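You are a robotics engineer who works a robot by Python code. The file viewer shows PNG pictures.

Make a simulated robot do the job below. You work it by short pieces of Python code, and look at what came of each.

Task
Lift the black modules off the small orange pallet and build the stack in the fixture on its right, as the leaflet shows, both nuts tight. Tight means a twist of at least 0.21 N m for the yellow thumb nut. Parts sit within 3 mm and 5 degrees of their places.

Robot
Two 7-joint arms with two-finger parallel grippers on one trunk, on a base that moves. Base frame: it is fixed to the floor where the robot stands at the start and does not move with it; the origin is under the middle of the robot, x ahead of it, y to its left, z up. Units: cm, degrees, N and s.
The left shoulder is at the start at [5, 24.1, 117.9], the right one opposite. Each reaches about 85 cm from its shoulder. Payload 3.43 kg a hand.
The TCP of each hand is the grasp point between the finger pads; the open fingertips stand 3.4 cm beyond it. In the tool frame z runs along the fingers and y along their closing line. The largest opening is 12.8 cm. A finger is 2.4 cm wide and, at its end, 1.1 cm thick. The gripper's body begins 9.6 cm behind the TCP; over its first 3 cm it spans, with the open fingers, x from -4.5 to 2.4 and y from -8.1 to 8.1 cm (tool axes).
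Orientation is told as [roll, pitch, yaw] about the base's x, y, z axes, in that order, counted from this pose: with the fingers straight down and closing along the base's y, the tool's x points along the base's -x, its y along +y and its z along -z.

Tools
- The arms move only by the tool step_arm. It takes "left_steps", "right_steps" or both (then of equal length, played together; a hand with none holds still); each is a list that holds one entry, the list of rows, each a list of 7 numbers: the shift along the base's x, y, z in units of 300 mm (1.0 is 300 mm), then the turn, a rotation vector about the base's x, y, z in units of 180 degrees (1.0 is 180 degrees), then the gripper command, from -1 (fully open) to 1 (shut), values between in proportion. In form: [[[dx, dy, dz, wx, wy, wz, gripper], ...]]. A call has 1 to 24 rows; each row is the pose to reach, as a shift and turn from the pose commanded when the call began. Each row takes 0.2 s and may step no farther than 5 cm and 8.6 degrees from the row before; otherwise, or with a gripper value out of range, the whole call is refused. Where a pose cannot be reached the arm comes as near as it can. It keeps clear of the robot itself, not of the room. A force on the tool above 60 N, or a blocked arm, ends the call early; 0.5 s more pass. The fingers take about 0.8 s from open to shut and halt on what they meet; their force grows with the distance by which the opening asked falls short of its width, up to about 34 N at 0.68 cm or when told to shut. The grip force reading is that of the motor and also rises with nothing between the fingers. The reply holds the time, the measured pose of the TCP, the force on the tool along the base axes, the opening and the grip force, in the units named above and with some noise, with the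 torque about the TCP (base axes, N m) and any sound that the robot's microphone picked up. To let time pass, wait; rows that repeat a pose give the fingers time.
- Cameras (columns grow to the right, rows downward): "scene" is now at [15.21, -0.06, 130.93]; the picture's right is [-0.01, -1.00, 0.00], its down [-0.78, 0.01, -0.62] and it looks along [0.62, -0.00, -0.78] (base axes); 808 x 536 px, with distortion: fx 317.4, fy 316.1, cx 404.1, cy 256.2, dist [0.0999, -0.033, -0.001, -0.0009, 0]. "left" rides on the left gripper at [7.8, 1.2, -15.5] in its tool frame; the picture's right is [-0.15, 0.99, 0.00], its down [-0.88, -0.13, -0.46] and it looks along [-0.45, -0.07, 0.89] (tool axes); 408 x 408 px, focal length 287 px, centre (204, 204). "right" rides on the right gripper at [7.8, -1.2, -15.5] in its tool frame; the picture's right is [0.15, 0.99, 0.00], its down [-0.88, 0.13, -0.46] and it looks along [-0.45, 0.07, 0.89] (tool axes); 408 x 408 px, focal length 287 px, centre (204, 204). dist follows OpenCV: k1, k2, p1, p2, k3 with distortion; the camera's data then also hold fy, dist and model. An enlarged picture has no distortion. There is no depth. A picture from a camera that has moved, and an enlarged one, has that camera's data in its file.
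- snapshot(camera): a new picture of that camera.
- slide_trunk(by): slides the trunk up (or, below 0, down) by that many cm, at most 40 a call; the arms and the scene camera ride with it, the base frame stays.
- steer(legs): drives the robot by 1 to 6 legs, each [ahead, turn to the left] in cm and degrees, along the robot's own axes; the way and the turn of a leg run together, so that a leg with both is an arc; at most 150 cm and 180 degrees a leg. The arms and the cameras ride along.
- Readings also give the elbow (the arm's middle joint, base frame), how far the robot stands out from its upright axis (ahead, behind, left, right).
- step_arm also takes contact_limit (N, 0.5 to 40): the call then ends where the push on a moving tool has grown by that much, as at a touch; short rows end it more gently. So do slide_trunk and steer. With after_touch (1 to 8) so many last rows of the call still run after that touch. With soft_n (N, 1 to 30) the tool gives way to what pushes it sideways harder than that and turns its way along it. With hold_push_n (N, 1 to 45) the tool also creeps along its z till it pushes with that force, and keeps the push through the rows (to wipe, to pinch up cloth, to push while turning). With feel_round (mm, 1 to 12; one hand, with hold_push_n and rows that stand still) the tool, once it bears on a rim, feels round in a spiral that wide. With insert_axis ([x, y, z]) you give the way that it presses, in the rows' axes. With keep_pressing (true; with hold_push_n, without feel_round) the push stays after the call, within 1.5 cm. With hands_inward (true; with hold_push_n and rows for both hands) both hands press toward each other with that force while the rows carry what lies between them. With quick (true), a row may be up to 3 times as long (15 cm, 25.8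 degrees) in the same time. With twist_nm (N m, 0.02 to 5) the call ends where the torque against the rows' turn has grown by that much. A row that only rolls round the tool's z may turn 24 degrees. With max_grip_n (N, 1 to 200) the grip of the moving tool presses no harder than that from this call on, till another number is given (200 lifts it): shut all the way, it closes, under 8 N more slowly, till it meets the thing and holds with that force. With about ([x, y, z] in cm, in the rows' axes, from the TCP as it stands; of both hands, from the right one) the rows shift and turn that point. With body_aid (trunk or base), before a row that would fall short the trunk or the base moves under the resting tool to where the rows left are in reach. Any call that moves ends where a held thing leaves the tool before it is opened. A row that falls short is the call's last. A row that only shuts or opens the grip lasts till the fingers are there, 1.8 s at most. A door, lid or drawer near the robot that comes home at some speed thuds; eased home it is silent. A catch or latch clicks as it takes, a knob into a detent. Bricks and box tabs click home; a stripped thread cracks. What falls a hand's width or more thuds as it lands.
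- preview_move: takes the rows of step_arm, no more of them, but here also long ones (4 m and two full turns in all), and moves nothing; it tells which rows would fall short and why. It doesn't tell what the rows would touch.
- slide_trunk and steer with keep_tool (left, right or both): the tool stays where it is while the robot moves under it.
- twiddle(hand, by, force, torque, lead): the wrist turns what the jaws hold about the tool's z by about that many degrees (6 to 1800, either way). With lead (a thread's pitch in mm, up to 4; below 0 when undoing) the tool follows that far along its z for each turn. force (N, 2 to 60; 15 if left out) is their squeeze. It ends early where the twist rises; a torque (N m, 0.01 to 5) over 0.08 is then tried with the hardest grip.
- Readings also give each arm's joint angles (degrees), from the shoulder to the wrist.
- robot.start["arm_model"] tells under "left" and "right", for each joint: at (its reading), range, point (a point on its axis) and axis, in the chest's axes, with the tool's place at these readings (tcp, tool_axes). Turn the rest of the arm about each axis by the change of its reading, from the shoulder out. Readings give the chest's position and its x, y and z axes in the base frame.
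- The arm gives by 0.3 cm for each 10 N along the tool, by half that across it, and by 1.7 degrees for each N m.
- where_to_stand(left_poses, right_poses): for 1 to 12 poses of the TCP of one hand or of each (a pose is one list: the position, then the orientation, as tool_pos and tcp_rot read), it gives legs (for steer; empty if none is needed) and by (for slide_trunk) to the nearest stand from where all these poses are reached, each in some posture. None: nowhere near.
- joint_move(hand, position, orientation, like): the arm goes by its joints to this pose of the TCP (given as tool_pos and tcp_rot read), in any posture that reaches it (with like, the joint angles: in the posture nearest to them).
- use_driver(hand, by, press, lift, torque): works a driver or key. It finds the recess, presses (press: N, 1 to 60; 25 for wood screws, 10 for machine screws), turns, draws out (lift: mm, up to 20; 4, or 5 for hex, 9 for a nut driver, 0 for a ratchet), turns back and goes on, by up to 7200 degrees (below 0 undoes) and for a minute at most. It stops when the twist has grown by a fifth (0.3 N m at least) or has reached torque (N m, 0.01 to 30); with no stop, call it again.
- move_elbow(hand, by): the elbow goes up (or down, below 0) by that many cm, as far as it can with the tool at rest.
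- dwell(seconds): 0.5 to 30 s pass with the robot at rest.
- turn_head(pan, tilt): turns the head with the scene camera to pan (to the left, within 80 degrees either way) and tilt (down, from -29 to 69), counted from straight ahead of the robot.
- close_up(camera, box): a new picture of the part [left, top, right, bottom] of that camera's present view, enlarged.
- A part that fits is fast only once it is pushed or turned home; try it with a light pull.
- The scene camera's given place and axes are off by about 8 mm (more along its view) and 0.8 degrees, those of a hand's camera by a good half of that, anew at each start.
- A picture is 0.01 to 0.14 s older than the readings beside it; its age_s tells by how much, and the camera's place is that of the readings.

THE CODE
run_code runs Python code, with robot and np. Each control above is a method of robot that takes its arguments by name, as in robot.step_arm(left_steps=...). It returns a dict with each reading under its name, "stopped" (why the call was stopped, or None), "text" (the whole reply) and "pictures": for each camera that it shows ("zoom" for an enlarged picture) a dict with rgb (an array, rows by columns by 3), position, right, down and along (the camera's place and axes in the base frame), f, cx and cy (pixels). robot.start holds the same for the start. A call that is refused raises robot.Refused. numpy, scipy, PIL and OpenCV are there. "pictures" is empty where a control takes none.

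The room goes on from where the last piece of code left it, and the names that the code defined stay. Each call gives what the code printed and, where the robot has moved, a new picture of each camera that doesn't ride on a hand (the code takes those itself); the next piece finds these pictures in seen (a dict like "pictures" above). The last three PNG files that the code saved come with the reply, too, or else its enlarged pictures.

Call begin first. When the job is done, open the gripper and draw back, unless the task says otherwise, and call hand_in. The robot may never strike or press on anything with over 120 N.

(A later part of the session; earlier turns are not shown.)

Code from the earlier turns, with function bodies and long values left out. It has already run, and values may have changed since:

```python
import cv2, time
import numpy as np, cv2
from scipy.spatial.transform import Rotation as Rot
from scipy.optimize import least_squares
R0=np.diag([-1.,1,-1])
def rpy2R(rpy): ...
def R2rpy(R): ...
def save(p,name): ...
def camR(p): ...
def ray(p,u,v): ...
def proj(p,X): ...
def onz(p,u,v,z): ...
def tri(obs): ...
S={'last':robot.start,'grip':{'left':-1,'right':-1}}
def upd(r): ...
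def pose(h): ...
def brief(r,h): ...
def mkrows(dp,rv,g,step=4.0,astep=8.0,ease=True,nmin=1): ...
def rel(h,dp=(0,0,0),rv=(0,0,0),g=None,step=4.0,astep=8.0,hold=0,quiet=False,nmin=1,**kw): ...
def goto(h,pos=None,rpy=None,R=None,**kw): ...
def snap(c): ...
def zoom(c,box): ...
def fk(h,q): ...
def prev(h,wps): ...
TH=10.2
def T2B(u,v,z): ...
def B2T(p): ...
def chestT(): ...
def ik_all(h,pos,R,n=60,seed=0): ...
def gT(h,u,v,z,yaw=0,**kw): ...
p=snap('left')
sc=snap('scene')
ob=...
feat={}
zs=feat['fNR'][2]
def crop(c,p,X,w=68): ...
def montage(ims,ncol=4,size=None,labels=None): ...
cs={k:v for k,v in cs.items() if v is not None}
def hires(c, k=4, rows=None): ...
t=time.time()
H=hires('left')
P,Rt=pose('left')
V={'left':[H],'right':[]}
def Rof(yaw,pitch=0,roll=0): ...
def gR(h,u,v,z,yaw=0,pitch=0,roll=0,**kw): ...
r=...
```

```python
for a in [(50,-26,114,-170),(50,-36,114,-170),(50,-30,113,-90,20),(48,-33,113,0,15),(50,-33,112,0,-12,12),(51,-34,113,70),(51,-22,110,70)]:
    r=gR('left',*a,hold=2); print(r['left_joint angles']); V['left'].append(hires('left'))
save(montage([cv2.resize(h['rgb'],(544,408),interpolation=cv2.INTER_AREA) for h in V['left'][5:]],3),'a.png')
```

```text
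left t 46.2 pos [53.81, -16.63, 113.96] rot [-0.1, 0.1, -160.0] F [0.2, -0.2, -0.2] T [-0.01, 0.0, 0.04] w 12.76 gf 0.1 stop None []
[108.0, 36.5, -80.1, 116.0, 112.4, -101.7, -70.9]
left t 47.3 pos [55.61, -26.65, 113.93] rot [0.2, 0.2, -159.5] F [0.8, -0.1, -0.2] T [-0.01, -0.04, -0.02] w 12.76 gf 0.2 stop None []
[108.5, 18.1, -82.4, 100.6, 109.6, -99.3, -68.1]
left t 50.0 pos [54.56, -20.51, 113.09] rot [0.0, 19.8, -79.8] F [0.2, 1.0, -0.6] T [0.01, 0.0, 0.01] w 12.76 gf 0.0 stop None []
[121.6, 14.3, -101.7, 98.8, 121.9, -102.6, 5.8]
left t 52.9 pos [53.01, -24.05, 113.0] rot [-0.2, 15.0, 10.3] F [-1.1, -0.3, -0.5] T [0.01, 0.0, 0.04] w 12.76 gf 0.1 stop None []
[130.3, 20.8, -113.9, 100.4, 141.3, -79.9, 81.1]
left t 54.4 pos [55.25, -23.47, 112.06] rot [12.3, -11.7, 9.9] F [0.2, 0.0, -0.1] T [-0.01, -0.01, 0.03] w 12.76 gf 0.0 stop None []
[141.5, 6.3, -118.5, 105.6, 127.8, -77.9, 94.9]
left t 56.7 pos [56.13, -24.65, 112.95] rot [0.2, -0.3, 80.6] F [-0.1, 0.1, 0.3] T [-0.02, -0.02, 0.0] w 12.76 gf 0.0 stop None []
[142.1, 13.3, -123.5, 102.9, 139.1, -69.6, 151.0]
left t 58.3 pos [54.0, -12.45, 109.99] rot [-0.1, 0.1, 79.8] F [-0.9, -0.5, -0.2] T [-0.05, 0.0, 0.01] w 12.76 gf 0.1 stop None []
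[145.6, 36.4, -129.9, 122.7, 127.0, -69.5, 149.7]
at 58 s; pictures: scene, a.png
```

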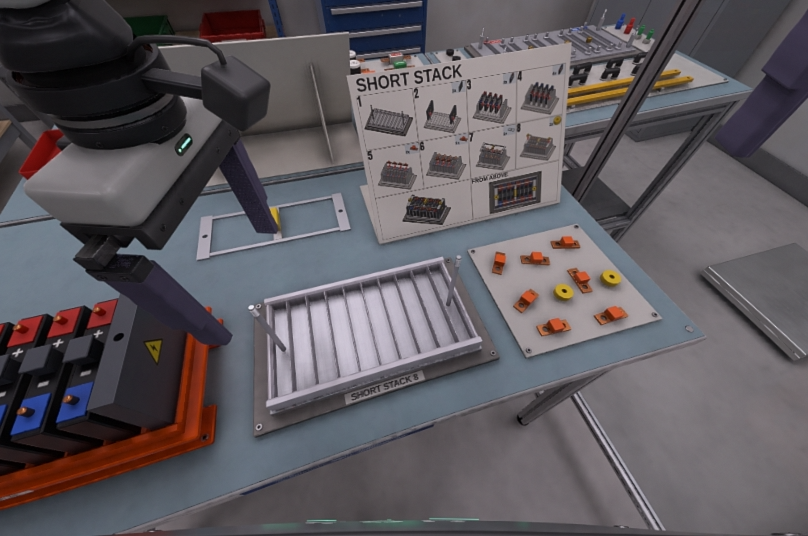

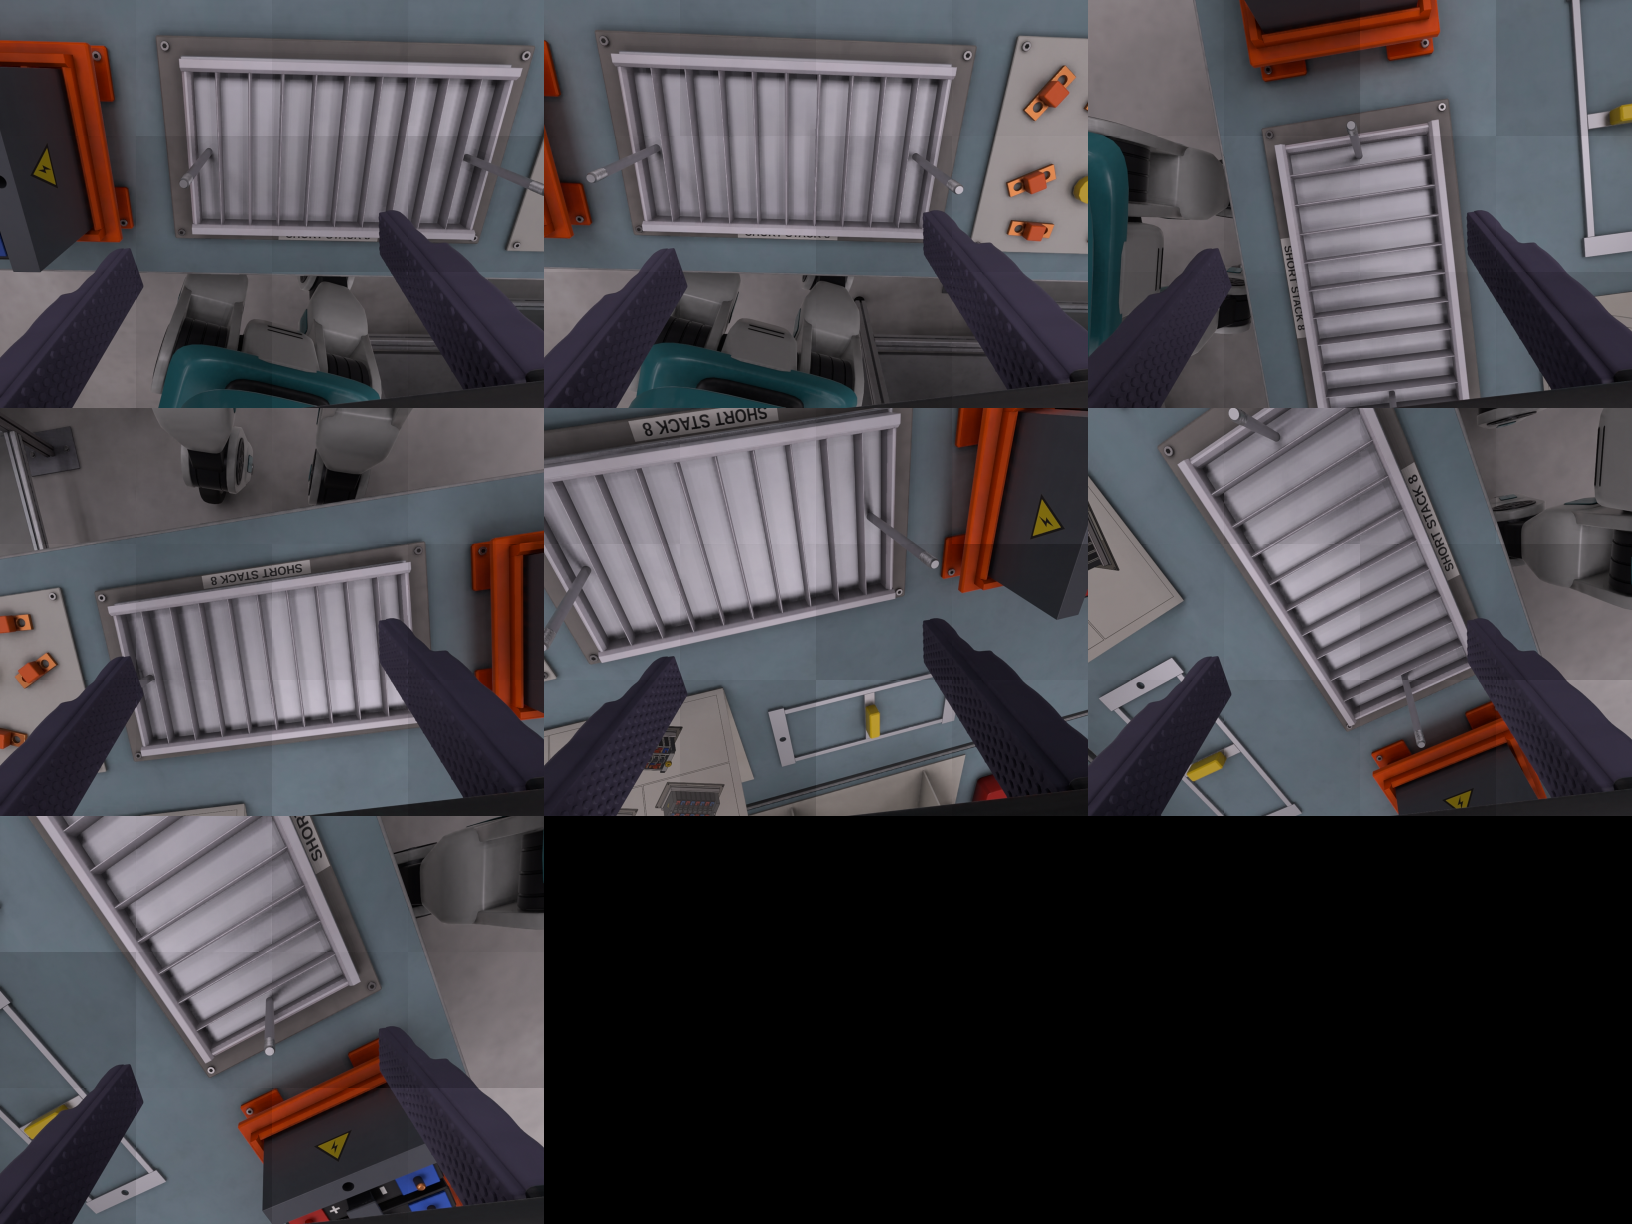

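```python
picks={0:(1,0,0,dict(fNR=(123,169),fFL=(1259,605),fFR=(332,734),mFL=(205,772),pFR=(1448,550),rodL=(1322,405),rodR=(127,584),frR=(857,1075))),
1:(2,0,0,dict(fNL=(470,92),fFL=(496,389),rodL=(436,344),frL=(625,575),holeR=(755,303))),
2:(2,816,0,dict(mNL=(937,112),fNR=(1035,115),fFR=(1112,404),mFL=(1042,423),rodR=(1094,347),frR=(1362,574))),
3:(2,0,612,dict(fNR=(305,1092),fFR=(529,1062),mNL=(309,1142),mFL=(543,1112),rodR=(412,1158))),
4:(2,816,612,dict(fNL=(1057,856),fFL=(1332,814),rodL=(1193,967),fFR=(1354,1197),frR=(1596,999),holeR=(1134,653))),
5:(3,0,0,dict(pFR=(96,56),fFL=(165,46),fFR=(526,56),pNR=(124,222),fNL=(181,232),rodL=(183,184),mNL=(516,245))),
6:(3,544,0,dict(fFL=(604,41),fFR=(967,55),mFL=(1026,46),rodL=(590,178),rodR=(958,189),pNR=(580,218))),
7:(3,1088,0,dict(pNR=(1268,70),pFR=(1425,43),fFL=(1442,107),fNL=(1269,134),rodL=(1351,125))),
8:(3,0,408,dict(fNL=(418,550),pNR=(482,551),fNR=(102,598),mNL=(52,596),fFR=(138,755))),
9:(3,544,408,dict(rodL=(934,564),fFL=(899,592),pFR=(952,572),fFR=(594,657),frR=(783,739))),
10:(3,1088,408,dict(fFR=(1168,451),rodR=(1233,414),rodL=(1421,744),frR=(1140,686),pFR=(1379,758))),
11:(3,0,816,dict(fNL=(372,986),fFL=(211,1070),rodL=(269,1051),pFR=(249,1111),frL=(125,1192),holeR=(348,1186)))}
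def blob(img,u,v,kind,rad=30):
    u=int(round(u));v=int(round(v))
    g=cv2.copyMakeBorder(img,rad,rad,rad,rad,cv2.BORDER_REPLICATE)[v:v+2*rad+1,u:u+2*rad+1].astype(np.float32).mean(2)
    g=cv2.GaussianBlur(g,(0,0),0.8); yy,xx=np.mgrid[-rad:rad+1,-rad:rad+1]; rr=np.hypot(xx,yy)
    if kind=='dark':
        s=np.where(rr<=4,g,1e9); iy,ix=np.unravel_index(s.argmin(),s.shape); lo=g[iy,ix]
        hi=np.percentile(g[rr<=(10 if rad<=30 else rad*0.8)],85); m=g<(lo+hi)/2
    else:
        iy=ix=rad; c=np.median(g[rr<=3]); m=np.abs(g-c)<0.075*c
        m=cv2.morphologyEx(m.astype(np.uint8),cv2.MORPH_OPEN,np.ones((5,5),np.uint8))>0
    n,l=cv2.connectedComponents(m.astype(np.uint8),connectivity=4); mm=l==l[iy,ix]
    return u+xx[mm].mean(),v+yy[mm].mean(),mm.sum()
def patch(img,u,v,rad=25,s=3,marks=()):
    ui=int(round(u));vi=int(round(v))
    g=cv2.copyMakeBorder(img,rad,rad,rad,rad,cv2.BORDER_CONSTANT)[vi:vi+2*rad+1,ui:ui+2*rad+1]
    g=cv2.resize(g,None,fx=s,fy=s,interpolation=cv2.INTER_CUBIC)
    for a,b in marks: cv2.drawMarker(g,(int(round((a-ui+rad+.5)*s-.5)),int(round((b-vi+rad+.5)*s-.5))),(0,255,0),cv2.MARKER_CROSS,7,1)
    return g
OB=[];ims=[];lab=[]
for i,(s,ox,oy,d) in picks.items():
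    for k,(a,b) in d.items():
        u,v=(a-ox+.5)*s-.5,(b-oy+.5)*s-.5
        if k[:2]=='fr' : continue
        x,y,n=blob(V['left'][i]['rgb'],u,v,'flat' if k[:3]=='rod' else 'dark',rad=45 if k=='holeR' else 30)
        OB.append((i,k,x,y)); ims.append(patch(V['left'][i]['rgb'],u,v,marks=[(x,y)])); lab.append(f'{len(OB)-1} {i}{k} {n}')
save(montage(ims,10,labels=lab),'a.png')
```

```text
at 58 s; pictures: a.png
```

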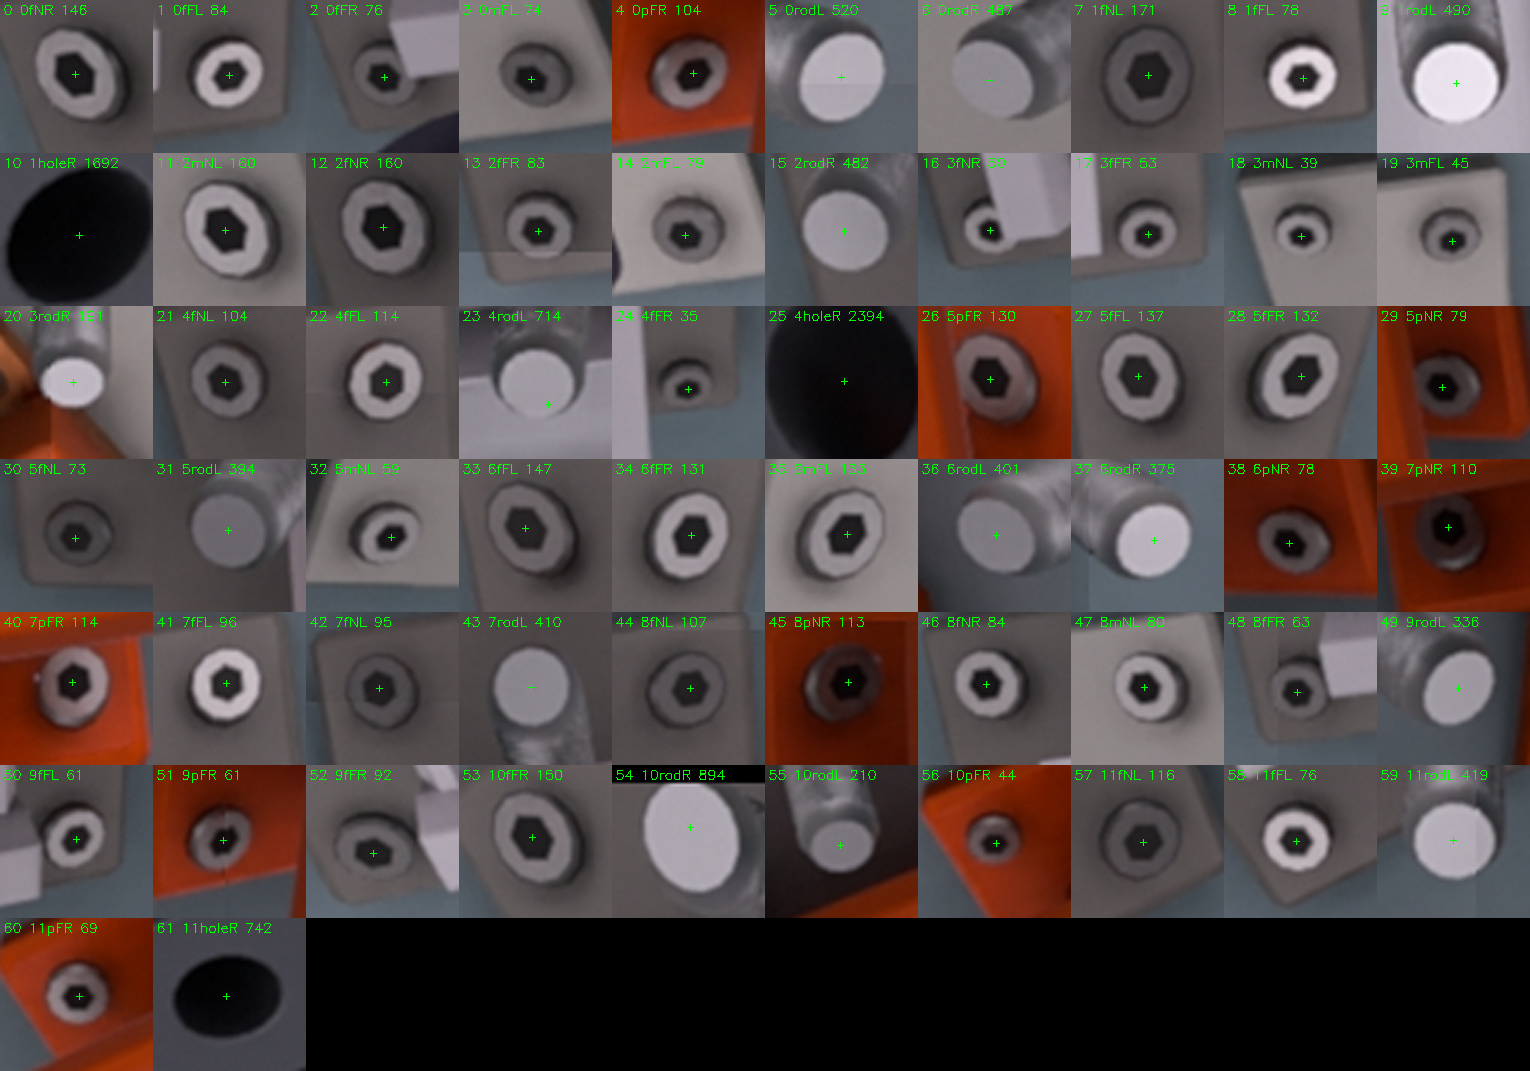

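```python
OBL=[o for j,o in enumerate(OB) if j not in (23,54)]
CAL={'left':np.zeros(7),'right':np.zeros(7),'scene':np.zeros(7)}
def corr(p,c=None,extra=None,cal=None):
    c=c or p['cam']; k=CAL[c] if cal is None else cal
    Rm=camR(p); U,_,Vt=np.linalg.svd(Rm); Rm=U@Vt
    t=np.array(p['position'])+Rm@k[:3]; Rn=Rm@Rot.from_rotvec(k[3:6],degrees=True).as_matrix()
    if extra is not None: t=t+extra[:3]; Rn=Rot.from_rotvec(extra[3:6],degrees=True).as_matrix()@Rn
    o=dict(p); o.update(position=t,right=Rn[:,0],down=Rn[:,1],along=Rn[:,2],f=p['f']*(1+k[6]/100)); o['corr']=True
    if 'fy' in p: o['fy']=p['fy']*(1+k[6]/100)
    return o
def BA(views,obs,c,sp=0.04,sr=0.07,freef=True,prior=None):
    names=sorted({o[1] for o in obs}); X0=[]
    for k in names:
        oo=[(corr(views[i],c),x,y) for i,kk,x,y in obs if kk==k]
        X0.append(tri(oo)[0] if len(oo)>1 else prior[k])
    nv=len(views)
    def f(x,raw=False):
        cal=x[:7]; ex=x[7:7+6*nv].reshape(nv,6); X=x[7+6*nv:].reshape(-1,3)
        cv=[corr(views[i],c,ex[i],cal) for i in range(nv)]
        res=np.array([proj(cv[i],X[names.index(k)])-[a,b] for i,k,a,b in obs])
        if raw: return res
        pr=[] if prior is None else [(X[names.index(k)]-prior[k])/0.05 for k in names if k in prior]
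        return np.r_[res.ravel()/0.4,(ex[:,:3]/sp).ravel(),(ex[:,3:]/sr).ravel(),cal[:3]/0.6,cal[3:6]/0.7,cal[6]/(1. if freef else 1e-3),np.ravel(pr)]
    s=least_squares(f,np.r_[CAL[c],np.zeros(6*nv),np.ravel(X0)])
    sd=np.sqrt(np.diag(np.linalg.inv(s.jac.T@s.jac)))
    print('cal',s.x[:7],'sd',sd[:7],'rms px',np.sqrt((f(s.x,True)**2).mean()),'cost',s.cost)
    print(s.x[7:7+6*nv].reshape(nv,6))
    return s.x[:7],dict(zip(names,s.x[7+6*nv:].reshape(-1,3))),s.x[7:7+6*nv].reshape(nv,6)
cal,F,ex=BA(V['left'],OBL,'left')
for k,X in F.items(): print(k,X,B2T(X))
```

```text
cal [ 0.71 -0.65  0.22 -0.19  0.45  0.2  -0.14] sd [0.02 0.05 0.11 0.03 0.05 0.09 0.13] rms px 0.1249410387267048 cost 27.218847941098932
[[ 0.02 -0.02 -0.1  -0.02 -0.04  0.04]
 [-0.03 -0.01 -0.    0.01  0.02  0.02]
 [-0.01  0.02  0.01  0.02  0.04 -0.04]
 [-0.04 -0.03  0.03 -0.03 -0.01 -0.06]
 [ 0.02 -0.01 -0.06  0.07  0.    0.02]
 [ 0.03  0.04  0.05 -0.04  0.03  0.07]
 [ 0.05 -0.02  0.04 -0.05  0.   -0.02]
 [-0.01 -0.05  0.03  0.01  0.02  0.  ]
 [-0.04  0.   -0.03 -0.01  0.09 -0.02]
 [-0.01  0.03  0.06  0.01 -0.02 -0.04]
 [ 0.04  0.05 -0.03  0.06 -0.06  0.05]
 [-0.03  0.01  0.   -0.01 -0.04 -0.02]]
fFL [62.45 -5.36 86.08] [ 60.52 -16.34  86.08]
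fFR [ 68.72 -40.12  86.06] [ 60.53 -51.65  86.06]
fNL [43.51 -8.78 86.08] [ 41.26 -16.34  86.08]
fNR [ 49.77 -43.52  86.09] [ 41.28 -51.64  86.09]
holeR [ 51.34   2.09 101.06] [ 50.9   -7.03 101.06]
mFL [ 70.75 -45.68  85.65] [ 61.54 -57.48  85.65]
mNL [ 49.82 -49.46  85.62] [ 40.28 -57.5   85.62]
pFR [60.24  1.16 85.89] [59.49 -9.52 85.89]
pNR [43.3  -1.89 85.88] [42.28 -9.53 85.88]
rodL [ 53.68 -10.95 100.61] [ 50.89 -20.28 100.61]
rodR [ 58.56 -37.94 100.61] [ 50.91 -47.71 100.61]
at 58 s; pictures: none, as the robot has not moved
```

```python
CAL['left']=cal
CV=[corr(v,'left',e) for v,e in zip(V['left'],ex)]
for z in [87.5,88,88.5,89]:
    print(z,[round(B2T(onz(CV[0],*a,z))[1],2) for a in [(1135,590),(1042,603),(951,616),(862,628),(773,641),(684,653),(597,666),(510,678),(424,690)]], B2T(onz(CV[0],1127,76,z)),B2T(onz(CV[3],428,148,z)),B2T(onz(CV[3],944,58,z)))
print('rod base',[ (z,B2T(onz(CV[0],1156,345,z))) for z in (86,86.5,87)])
def T2Bv(P):
    c,s=np.cos(np.radians(TH)),np.sin(np.radians(TH)); P=np.asarray(P,float); return np.stack([c*P[...,0]-s*P[...,1],s*P[...,0]+c*P[...,1],P[...,2]],-1)
def ortho(p,z,ur,vr,s=30,grid=1,gain=1.0):
    # picture: up = +u, left = +v
    us=ur[1]-(np.arange(int((ur[1]-ur[0])*s))+.5)/s; vs=vr[1]-(np.arange(int((vr[1]-vr[0])*s))+.5)/s
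    U,W=np.meshgrid(us,vs,indexing='ij'); P=T2Bv(np.stack([U,W,np.full_like(U,z)],-1)).reshape(-1,3)
    m=proj(p,P).reshape(*U.shape,2).astype(np.float32)
    im=cv2.remap(p['rgb'],m[...,0],m[...,1],cv2.INTER_CUBIC)
    if gain!=1: im=(255*(im/255.)**(1/gain)).astype(np.uint8)
    if grid:
        for u in np.arange(np.ceil(ur[0]/grid)*grid,ur[1],grid):
            y=int((ur[1]-u)*s); cv2.line(im,(0,y),(8,y),(0,255,0),1); cv2.putText(im,f'{u:g}',(10,y+4),0,0.35,(0,255,0),1)
        for v in np.arange(np.ceil(vr[0]/grid)*grid,vr[1],grid):
            x=int((vr[1]-v)*s); cv2.line(im,(x,0),(x,8),(0,255,0),1); cv2.putText(im,f'{v:g}',(x-10,20),0,0.35,(0,255,0),1)
    return im
def look(h,k=4): return corr(hires(h,k),h)
PV=[]
gR('left',52,-10,111,0,quiet=True)
for a in [(53,-4,111,0),(53,8,111,0),(53,20,111,0)]:
    r=gR('left',*a,hold=2); print(r['left_joint angles']); PV.append(look('left'))
save(montage([cv2.resize(h['rgb'],(816,612),interpolation=cv2.INTER_AREA) for h in PV],2),'a.png')
save(ortho(CV[0],88.3,(40,62),(-53,-15),s=40),'b.png')
```

```text
87.5 [np.float64(-21.18), np.float64(-24.45), np.float64(-27.68), np.float64(-30.87), np.float64(-34.09), np.float64(-37.33), np.float64(-40.55), np.float64(-43.79), np.float64(-47.02)] [ 43.41 -21.16  87.5 ] [ 43.12 -21.52  87.5 ] [ 58.47 -21.53  87.5 ]
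88 [np.float64(-21.31), np.float64(-24.53), np.float64(-27.72), np.float64(-30.86), np.float64(-34.05), np.float64(-37.25), np.float64(-40.43), np.float64(-43.62), np.float64(-46.82)] [ 43.44 -21.28  88.  ] [ 43.25 -21.57  88.  ] [ 58.41 -21.58  88.  ]
88.5 [np.float64(-21.43), np.float64(-24.61), np.float64(-27.76), np.float64(-30.86), np.float64(-34.0), np.float64(-37.17), np.float64(-40.3), np.float64(-43.46), np.float64(-46.61)] [ 43.47 -21.4   88.5 ] [ 43.39 -21.61  88.5 ] [ 58.35 -21.62  88.5 ]
89 [np.float64(-21.55), np.float64(-24.69), np.float64(-27.8), np.float64(-30.86), np.float64(-33.96), np.float64(-37.09), np.float64(-40.18), np.float64(-43.29), np.float64(-46.4)] [ 43.49 -21.53  89.  ] [ 43.53 -21.65  89.  ] [ 58.29 -21.66  89.  ]
rod base [(86, array([ 51.04, -19.99,  86.  ])), (86.5, array([ 50.98, -20.12,  86.5 ])), (87, array([ 50.91, -20.25,  87.  ]))]
left t 61.5 pos [52.79, 5.53, 111.08] rot [0.2, 0.2, 10.1] F [0.8, 0.5, 0.7] T [-0.02, -0.04, -0.01] w 12.76 gf 0.1 stop None []
[144.4, 78.7, -122.2, 126.1, 110.6, -101.9, 62.8]
left t 63.0 pos [50.83, 17.27, 111.07] rot [0.3, -0.1, 10.7] F [0.3, -0.1, -1.1] T [-0.01, 0.0, -0.01] w 12.76 gf 0.1 stop None []
[121.6, 97.8, -94.5, 120.1, 100.2, -115.4, 41.4]
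left t 64.4 pos [48.67, 29.11, 110.88] rot [0.1, 0.0, 10.2] F [1.0, -0.5, 0.4] T [-0.02, -0.01, 0.0] w 12.76 gf 0.2 stop None []
[100.1, 107.2, -76.0, 104.9, 93.3, -113.7, 14.2]
at 64 s; pictures: scene, a.png, b.png
```

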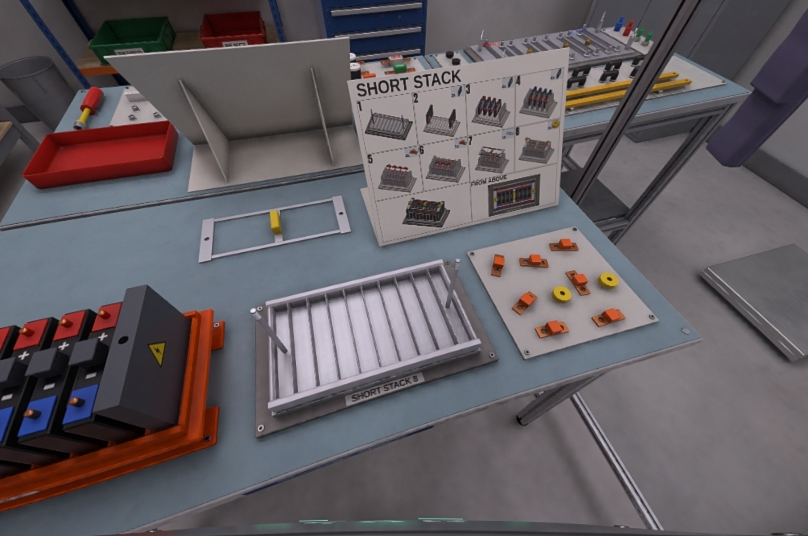

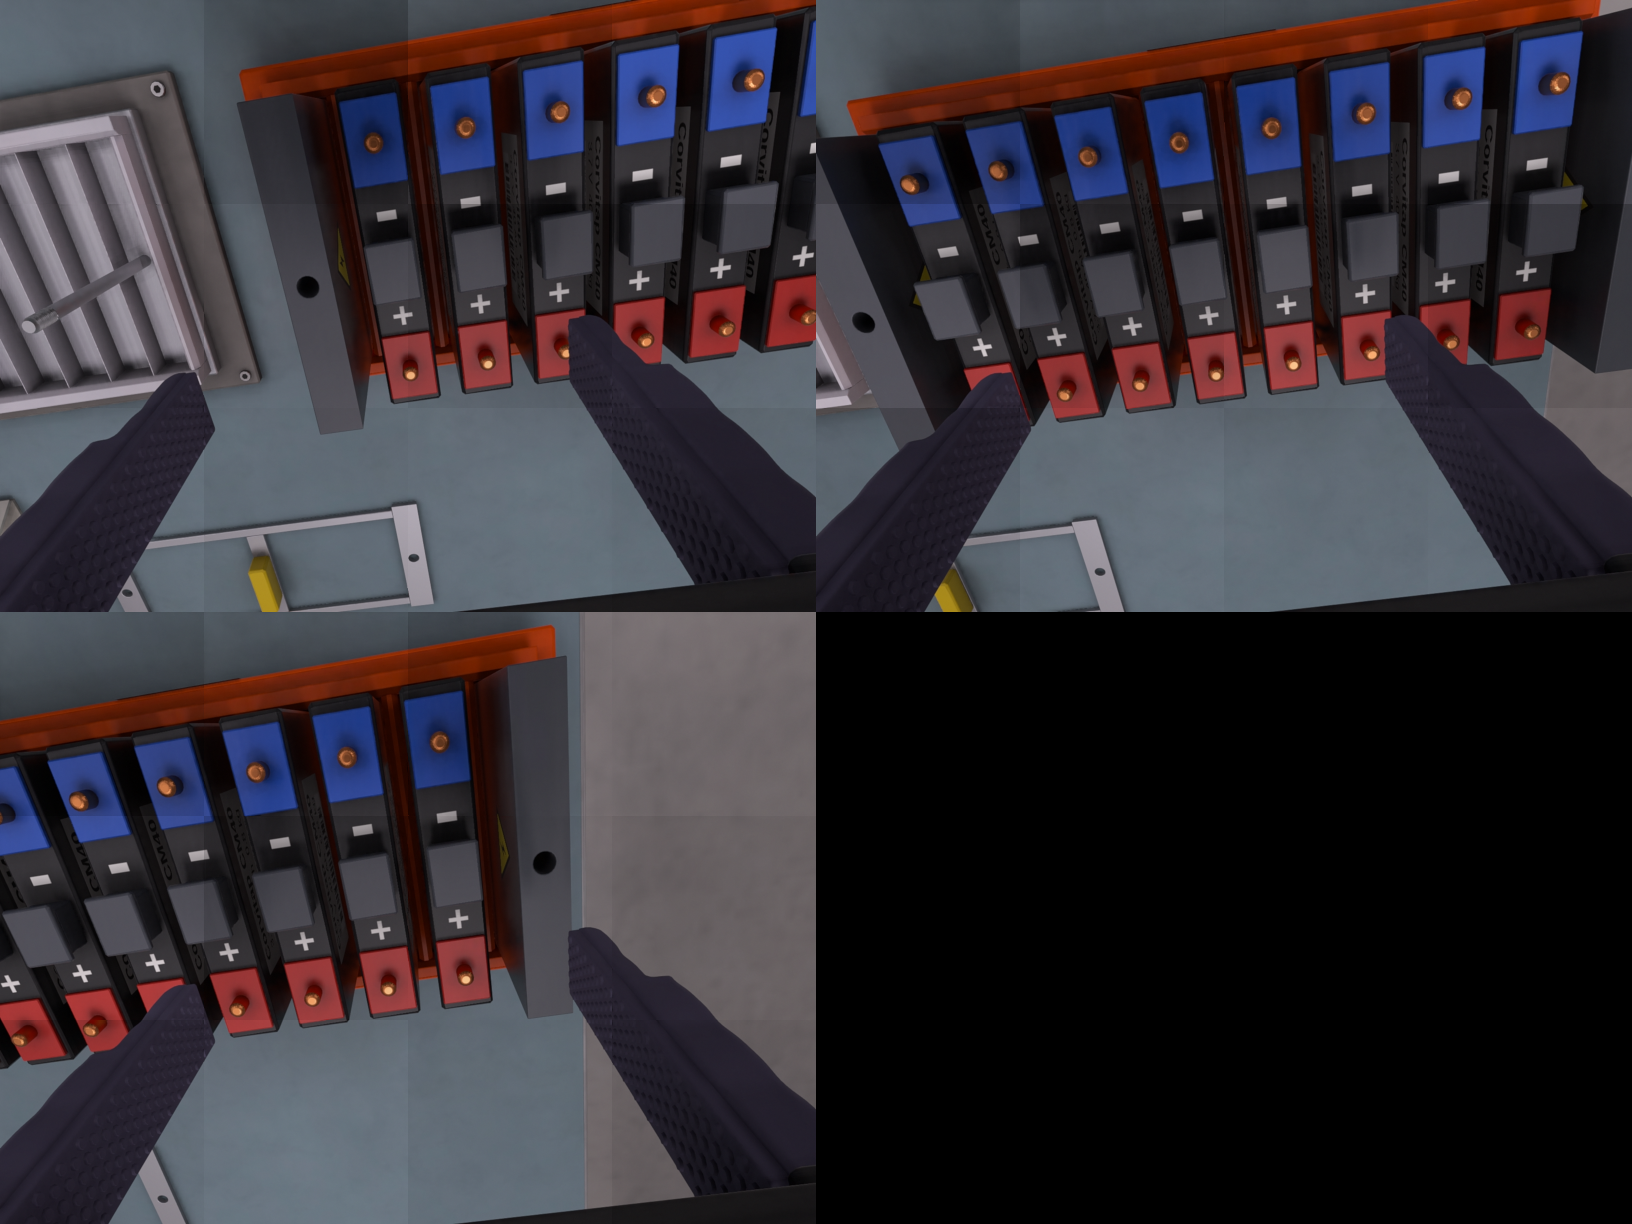

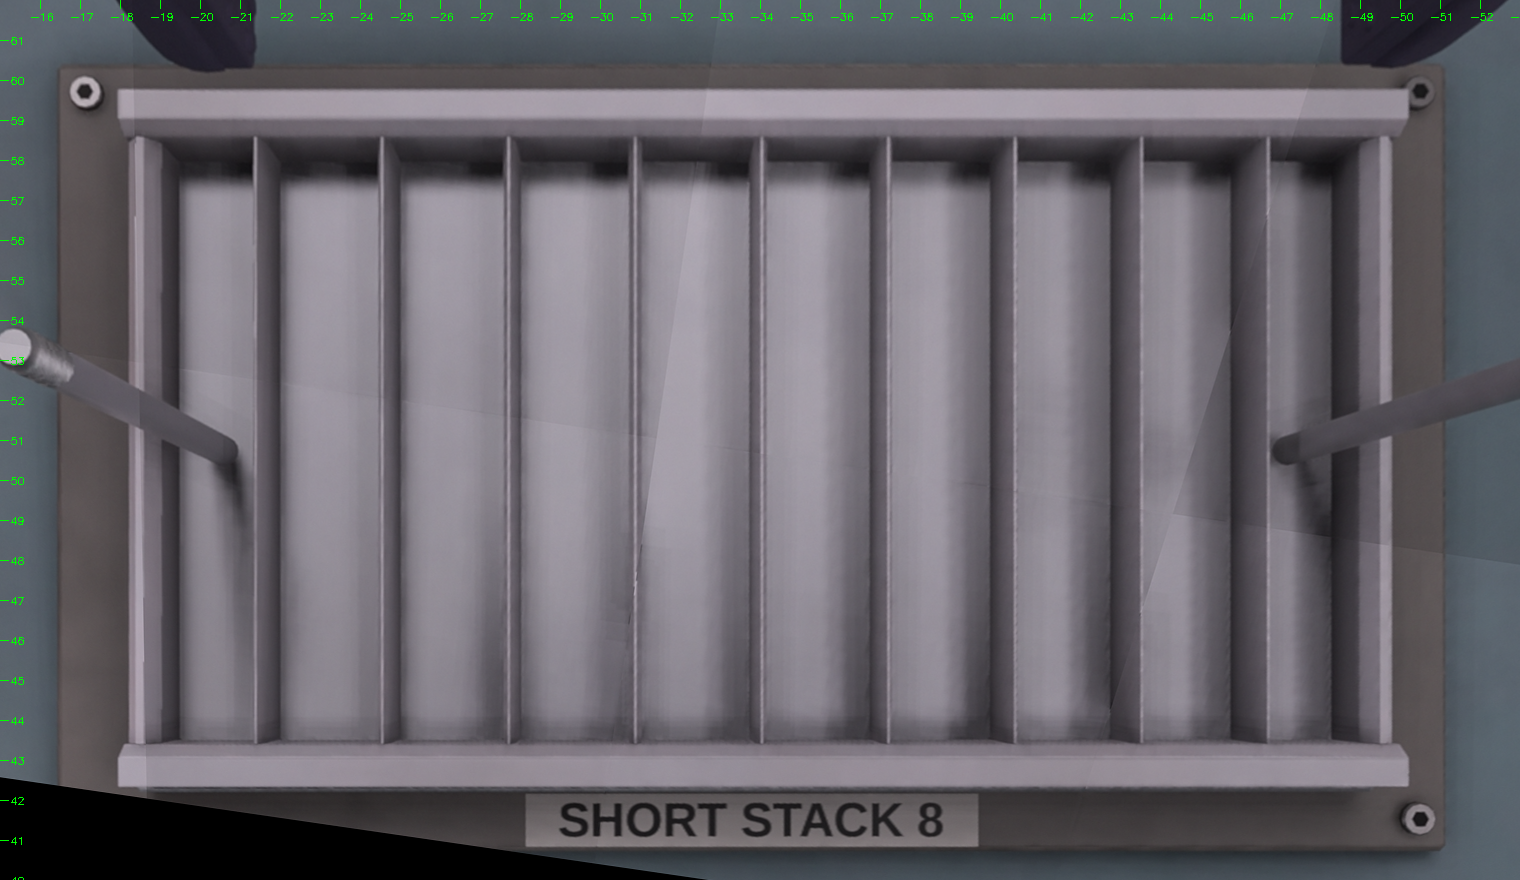

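```python
def hp(i,a,b):
    ox,oy=[(0,0),(816,0),(0,612)][i]; return (PV[i],(a-ox+.5)*2-.5,(b-oy+.5)*2-.5)
def tt(n,*o):
    X,e=tri([hp(*a) for a in o]); print(n,B2T(X),e); return X
tt('stud blue m1',(0,373,142),(1,909,184))
tt('stud blue m4',(0,657,95),(1,1179,142),(2,78,801))
tt('stud red m2',(0,488,364),(1,1065,395))
tt('stud red m4',(0,647,342),(1,1216,374),(2,19,1040))
tt('plus m3',(0,559,292),(1,1132,326),(2,10,984))
tt('minus m4',(0,642,175),(1,1192,215),(2,40,880))
tt('plus m8',(1,1526,271),(2,458,918))
tt('knob corner m4',(0,683,197),(1,1219,237),(2,50,903))
tt('plateR hole',(0,308,286),(1,863,322))
for n,pp,v in [('a.png',PV[0],(-10,8)),('b.png',PV[2],(10,28))]:
    save(np.hstack([ortho(pp,101.06,(42,60),v,s=45,gain=1.4),ortho(pp,99.0,(42,60),v,s=45,gain=1.4)]),n)
```

```text
stud blue m1 [ 45.59  -3.27 100.3 ] [0.06 0.06]
stud blue m4 [ 45.59   8.13 100.28] [0.07 0.08 0.03]
stud red m2 [ 56.01   0.55 100.33] [0.02 0.02]
stud red m4 [ 53.24   6.84 106.61] [1.09 1.63 0.76]
plus m3 [ 52.23   4.08 102.67] [0.55 0.94 0.49]
minus m4 [ 48.12   7.35 102.76] [0.57 0.93 0.47]
plus m8 [53.52 23.42 98.65] [0.03 0.03]
knob corner m4 [ 48.83   8.31 104.25] [0.58 0.92 0.46]
plateR hole [ 50.78  -7.04 101.21] [0.05 0.05]
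at 64 s; pictures: a.png, b.png
```

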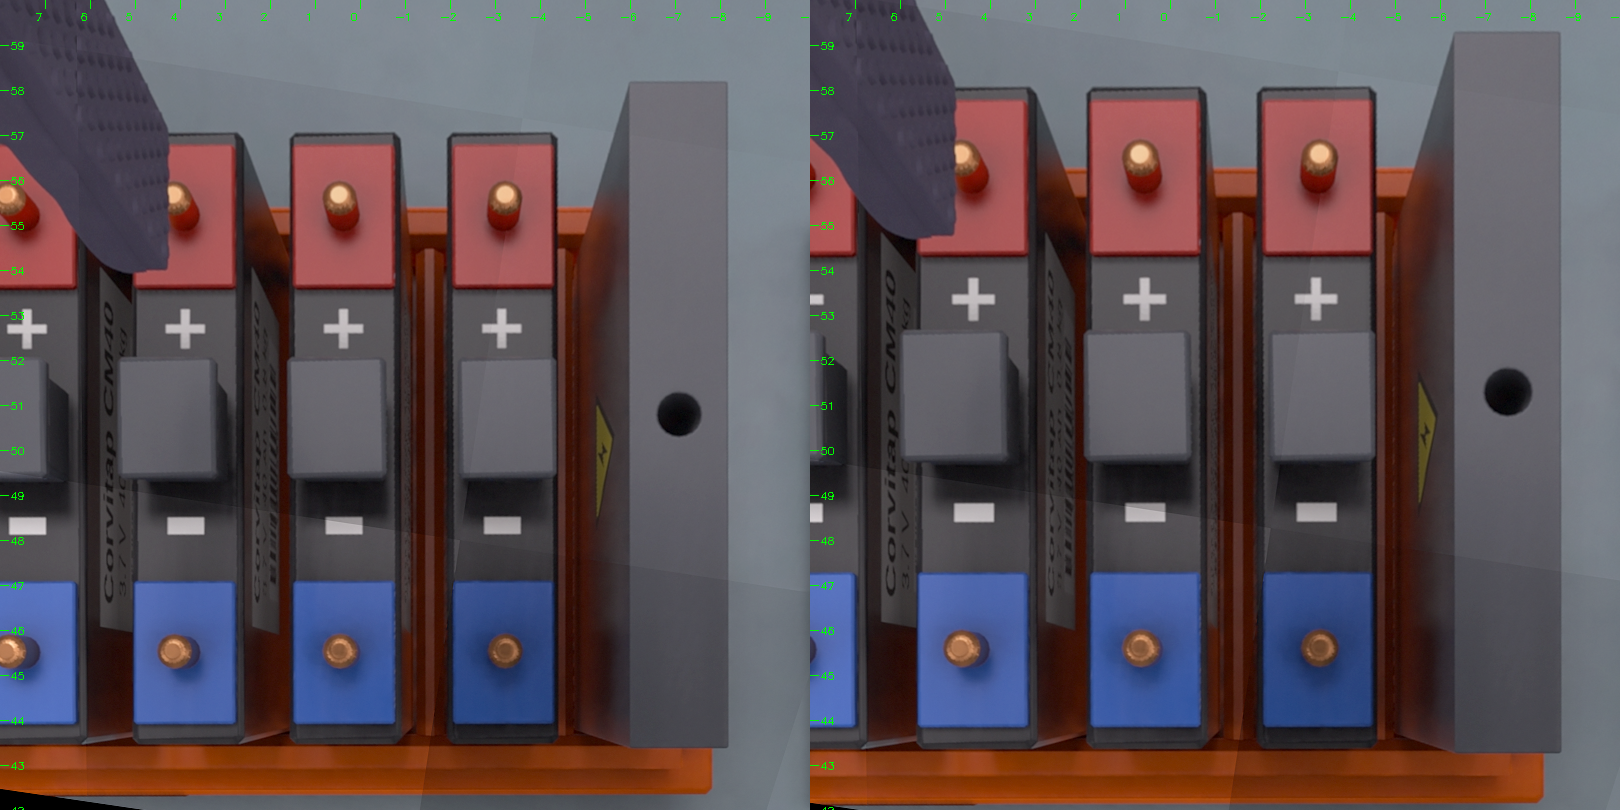

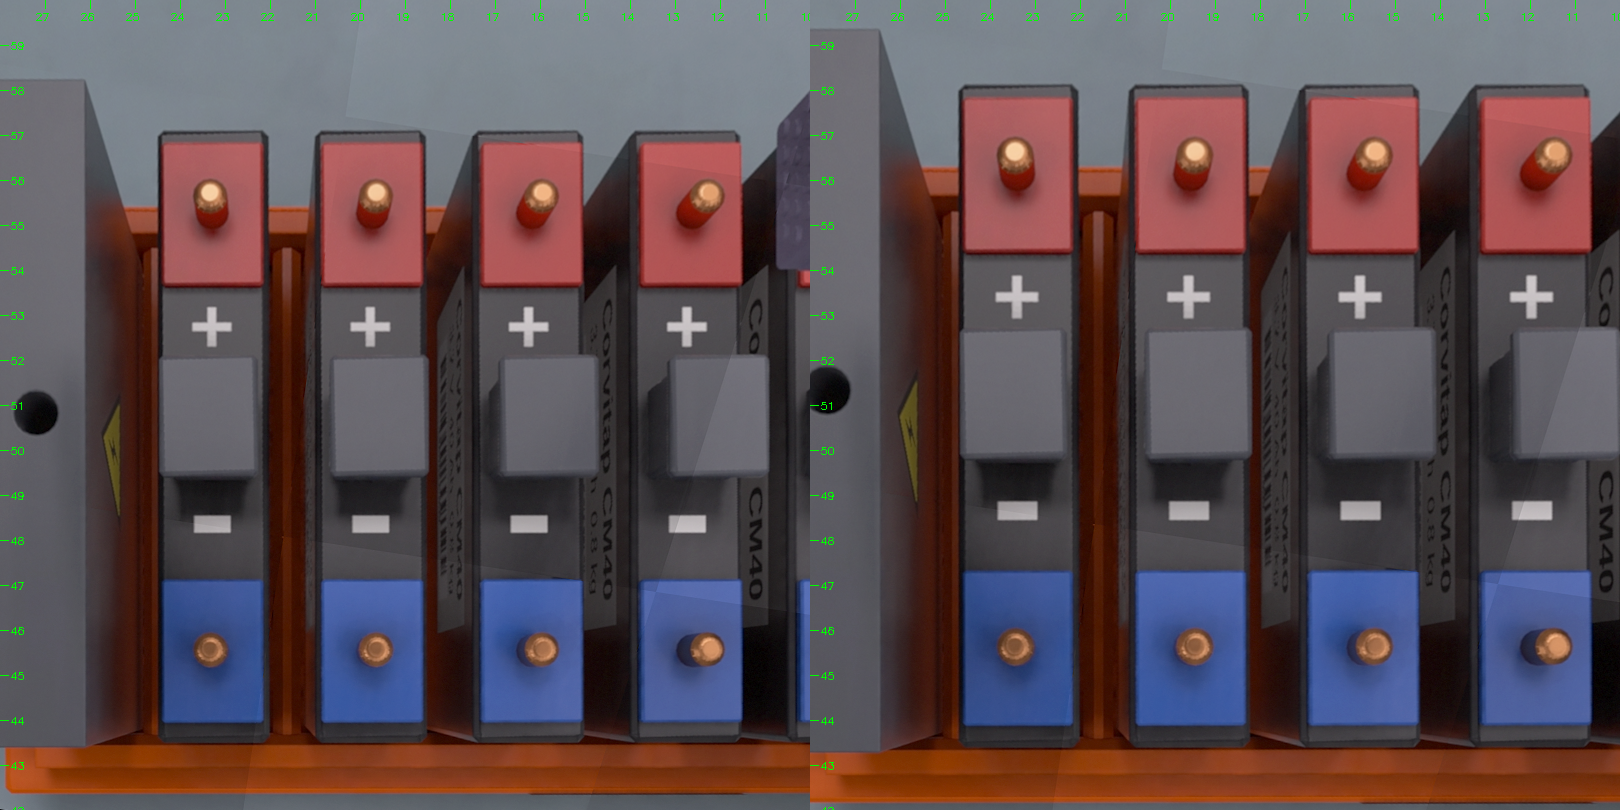

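```python
def gcmd(w): return float(1-2*w/12.8)
def err(h,pos,R):
    p,Rc=pose(h); return np.array(pos)-p, Rot.from_matrix(R@Rc.T).as_rotvec(degrees=True)
def fine(h,pos,R,tp=0.05,tr=0.15,n=4,verbose=True,**kw):
    for i in range(n):
        dp,rv=err(h,pos,R)
        if np.abs(dp).max()<tp and np.abs(rv).max()<tr: break
        r=rel(h,dp,rv,quiet=True,hold=2,**kw)
        if r['stopped']: break
    dp,rv=err(h,pos,R)
    if verbose: print('fine',i,'err',B2T(dp),B2T(rv))
def st(h):
    r=S['last']; p,Rc=pose(h); e=Rot.from_matrix(Rot.from_euler('z',-TH,degrees=True).as_matrix()@Rc@R0.T).as_euler('xyz',degrees=True)
    f=r.get(h+'_mean force',r[h+'_wrist_force'])
    print(f"{h} T",B2T(p),'rpy',e,'F',B2T(np.array(f)),'Tq',B2T(np.array(r[h+'_ft_torque'])),'w',r[h+'_grip_width'],'gf',r[h+'_grip_force'],'stop',r['stopped'],[l for l in r['text'].split('\n') if 'sound' in l.lower() or 'heard' in l.lower() or 'microphone' in l.lower()])
for v in [8,-4]: gR('left',54,v,110.5,0,quiet=True)
gR('left',52,-28,112,0,g=gcmd(2.7),hold=3); st('left'); print(S['last']['left_joint angles'])
for i in range(4):
    fine('left',T2B(52,-28,112),Rof(0),n=1,tp=0,tr=0)
for i in range(4):
    upd(robot.dwell(seconds=0.5)); st('left')
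sc=snap('scene'); u,v=proj(sc,T2B(52,-28,111)); print(u,v)
save(zoom('scene',[u-67,v-55,u+68,v+35]),'a.png')
Hc=look('left'); save(Hc['rgb'][400:1224,400:1300],'b.png')
```

```text
left t 69.5 pos [56.0, -18.18, 111.98] rot [0.3, -0.2, 10.2] F [0.0, -0.1, 0.0] T [-0.03, -0.01, 0.02] w 2.67 gf 0.0 stop None []
left T [ 51.9  -27.81 111.98] rpy [ 0.3 -0.2 -0. ] F [ 0.1  -0.15 -0.46] Tq [-0.03 -0.    0.02] w 2.67 gf 0.0 stop None []
[102.7, 33.5, -80.7, 112.8, 106.2, -101.0, 97.8]
fine 0 err [-0.06  0.04  0.07] [ 0.2 -0.  -0. ]
fine 0 err [-0.03 -0.08 -0.11] [0.2 0.1 0. ]
fine 0 err [0.02 0.16 0.13] [-0.2 -0.2  0. ]
fine 0 err [-0.15  0.09 -0.07] [-0.2 -0.1  0. ]
left T [ 52.14 -28.09 112.06] rpy [0.2 0.1 0. ] F [-0.13 -0.15  0.43] Tq [-0.01 -0.01 -0.02] w 2.67 gf 0.1 stop None []
left T [ 52.14 -28.09 112.06] rpy [0.2 0.2 0. ] F [ 0.3  -0.04  0.25] Tq [ 0.02 -0.01  0.02] w 2.67 gf 0.0 stop None []
left T [ 52.14 -28.09 112.06] rpy [0.2 0.2 0. ] F [-0.32  0.33  0.08] Tq [-0.05  0.03  0.03] w 2.67 gf 0.1 stop None []
left T [ 52.14 -28.09 112.06] rpy [0.2 0.2 0. ] F [-0.21  0.63  0.11] Tq [-0.   -0.01  0.02] w 2.67 gf 0.1 stop None []
300.65580131813385 235.8822947663653
at 75 s; pictures: scene, a.png, b.png
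```

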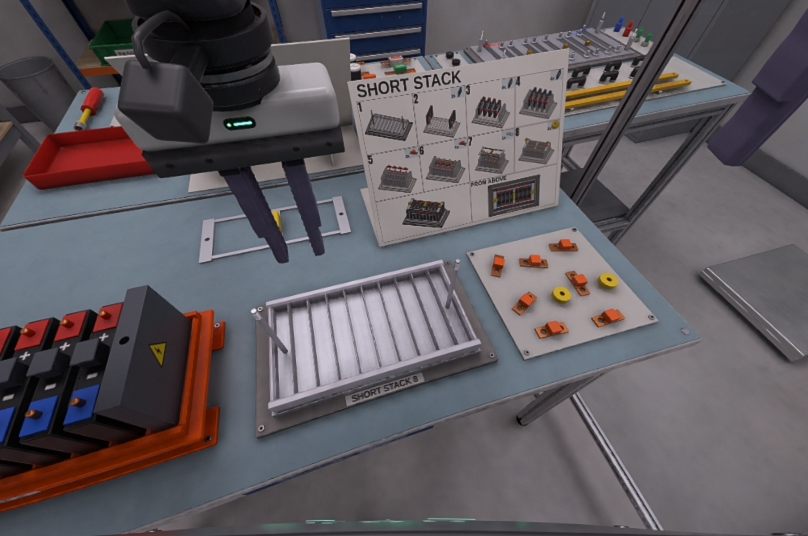

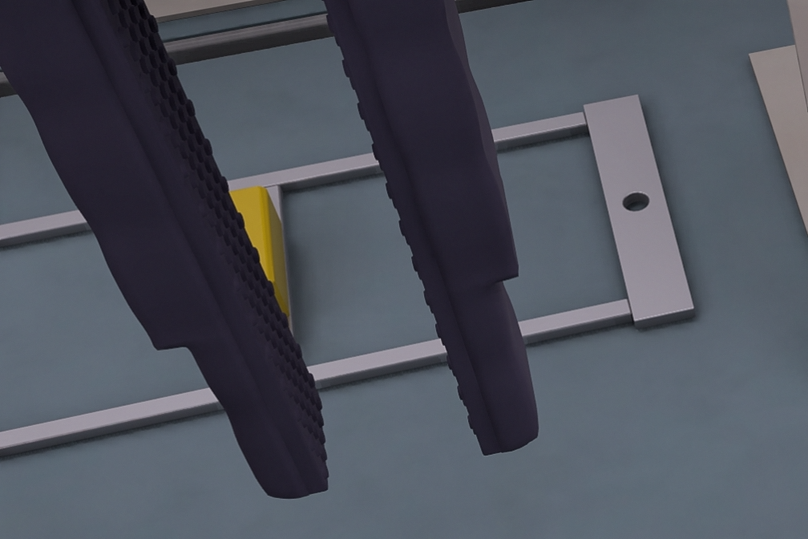

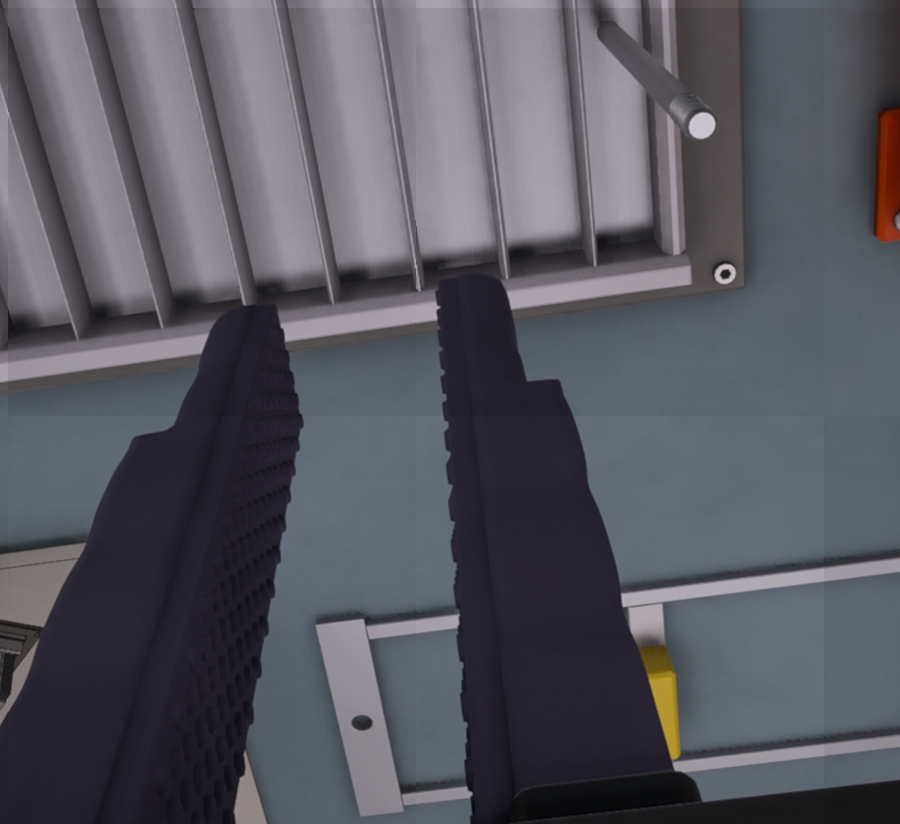

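```python
for i in range(3):
    rel('left',quiet=True,hold=1); st('left')
for i in range(4):
    rel('left',T2B(0,0.05,0),quiet=True,hold=1); st('left')
for i in range(4):
    rel('left',T2B(0,0,-0.5),quiet=True,hold=1); st('left')
rel('left',T2B(0,0,2),quiet=True,hold=1); st('left')
P,Rt=pose('left')
def toolpt(p,h,u,v,axis,val):
    P,Rt=p['tool']; o,d=ray(p,u,v); o=Rt.T@(o-P); d=Rt.T@d; return o+d*(val-o[axis])/d[axis]
for n,(a,b) in dict(Lin=(677,706),Lfar=(703,828),Rin=(840,681),Rout=(900,680),stepR=(959,780)).items():
    print(n,toolpt(Hc,'left',a,b,2,3.4),toolpt(Hc,'left',a,b,0,1.2))
```

```text
left T [ 52.14 -28.08 112.06] rpy [0.2 0.2 0. ] F [ 0.11  0.01 -0.21] Tq [0.01 0.01 0.01] w 2.67 gf 0.0 stop None []
left T [ 52.14 -28.08 112.06] rpy [0.2 0.2 0. ] F [-0.26  0.14 -0.28] Tq [0. 0. 0.] w 2.67 gf 0.0 stop None []
left T [ 52.14 -28.09 112.06] rpy [0.2 0.2 0. ] F [ 0.23  0.22 -0.45] Tq [-0.03  0.01  0.  ] w 2.67 gf 0.1 stop None []
left T [ 51.98 -27.95 112.02] rpy [0.2 0.1 0. ] F [ 0.53  0.11 -0.3 ] Tq [ 0.02 -0.01  0.  ] w 2.67 gf 0.1 stop None []
left T [ 51.99 -27.95 112.02] rpy [0.2 0.2 0. ] F [-0.56 -0.31  0.6 ] Tq [-0.01 -0.03 -0.02] w 2.67 gf 0.0 stop None []
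left T [ 51.97 -27.84 112.22] rpy [0.2 0.1 0. ] F [0.58 0.4  0.4 ] Tq [-0.   -0.01  0.01] w 2.67 gf 0.1 stop None []
left T [ 51.97 -27.84 112.22] rpy [0.2 0.2 0. ] F [ 0.93 -0.47 -0.2 ] Tq [-0.05  0.03  0.  ] w 2.67 gf 0.0 stop None []
left T [ 51.89 -27.9  111.51] rpy [ 0.2  0.2 -0.1] F [0.09 0.49 0.1 ] Tq [ 0.01 -0.01  0.01] w 2.67 gf 0.0 stop None []
left T [ 52.04 -27.71 111.18] rpy [0.2 0.2 0. ] F [ 0.41  0.03 -0.6 ] Tq [-0.03  0.01 -0.01] w 2.67 gf 0.1 stop None []
left T [ 52.07 -27.78 110.57] rpy [0.2 0.1 0. ] F [1.17 0.3  0.2 ] Tq [-0.03 -0.   -0.03] w 2.67 gf 0.1 stop None []
left T [ 52.03 -27.71 110.19] rpy [0.2 0.2 0. ] F [ 0.22 -0.45  0.6 ] Tq [-0.   -0.02  0.01] w 2.67 gf 0.1 stop None []
left T [ 51.94 -27.85 112.01] rpy [ 0.2  0.1 -0.1] F [-0.22  0.45 -0.4 ] Tq [-0.02 -0.01  0.02] w 2.67 gf 0.0 stop None []
Lin [ 1.39 -1.24  3.4 ] [ 1.2  -1.33  3.89]
Lfar [-1.01 -1.25  3.4 ] [ 1.2  -0.48 -0.93]
Rin [1.42 1.59 3.4 ] [1.2  1.58 3.98]
Rout [1.28 2.6  3.4 ] [1.2  2.61 3.62]
stepR [-0.75  3.43  3.4 ] [ 1.2   3.12 -0.53]
at 81 s; pictures: scene
```

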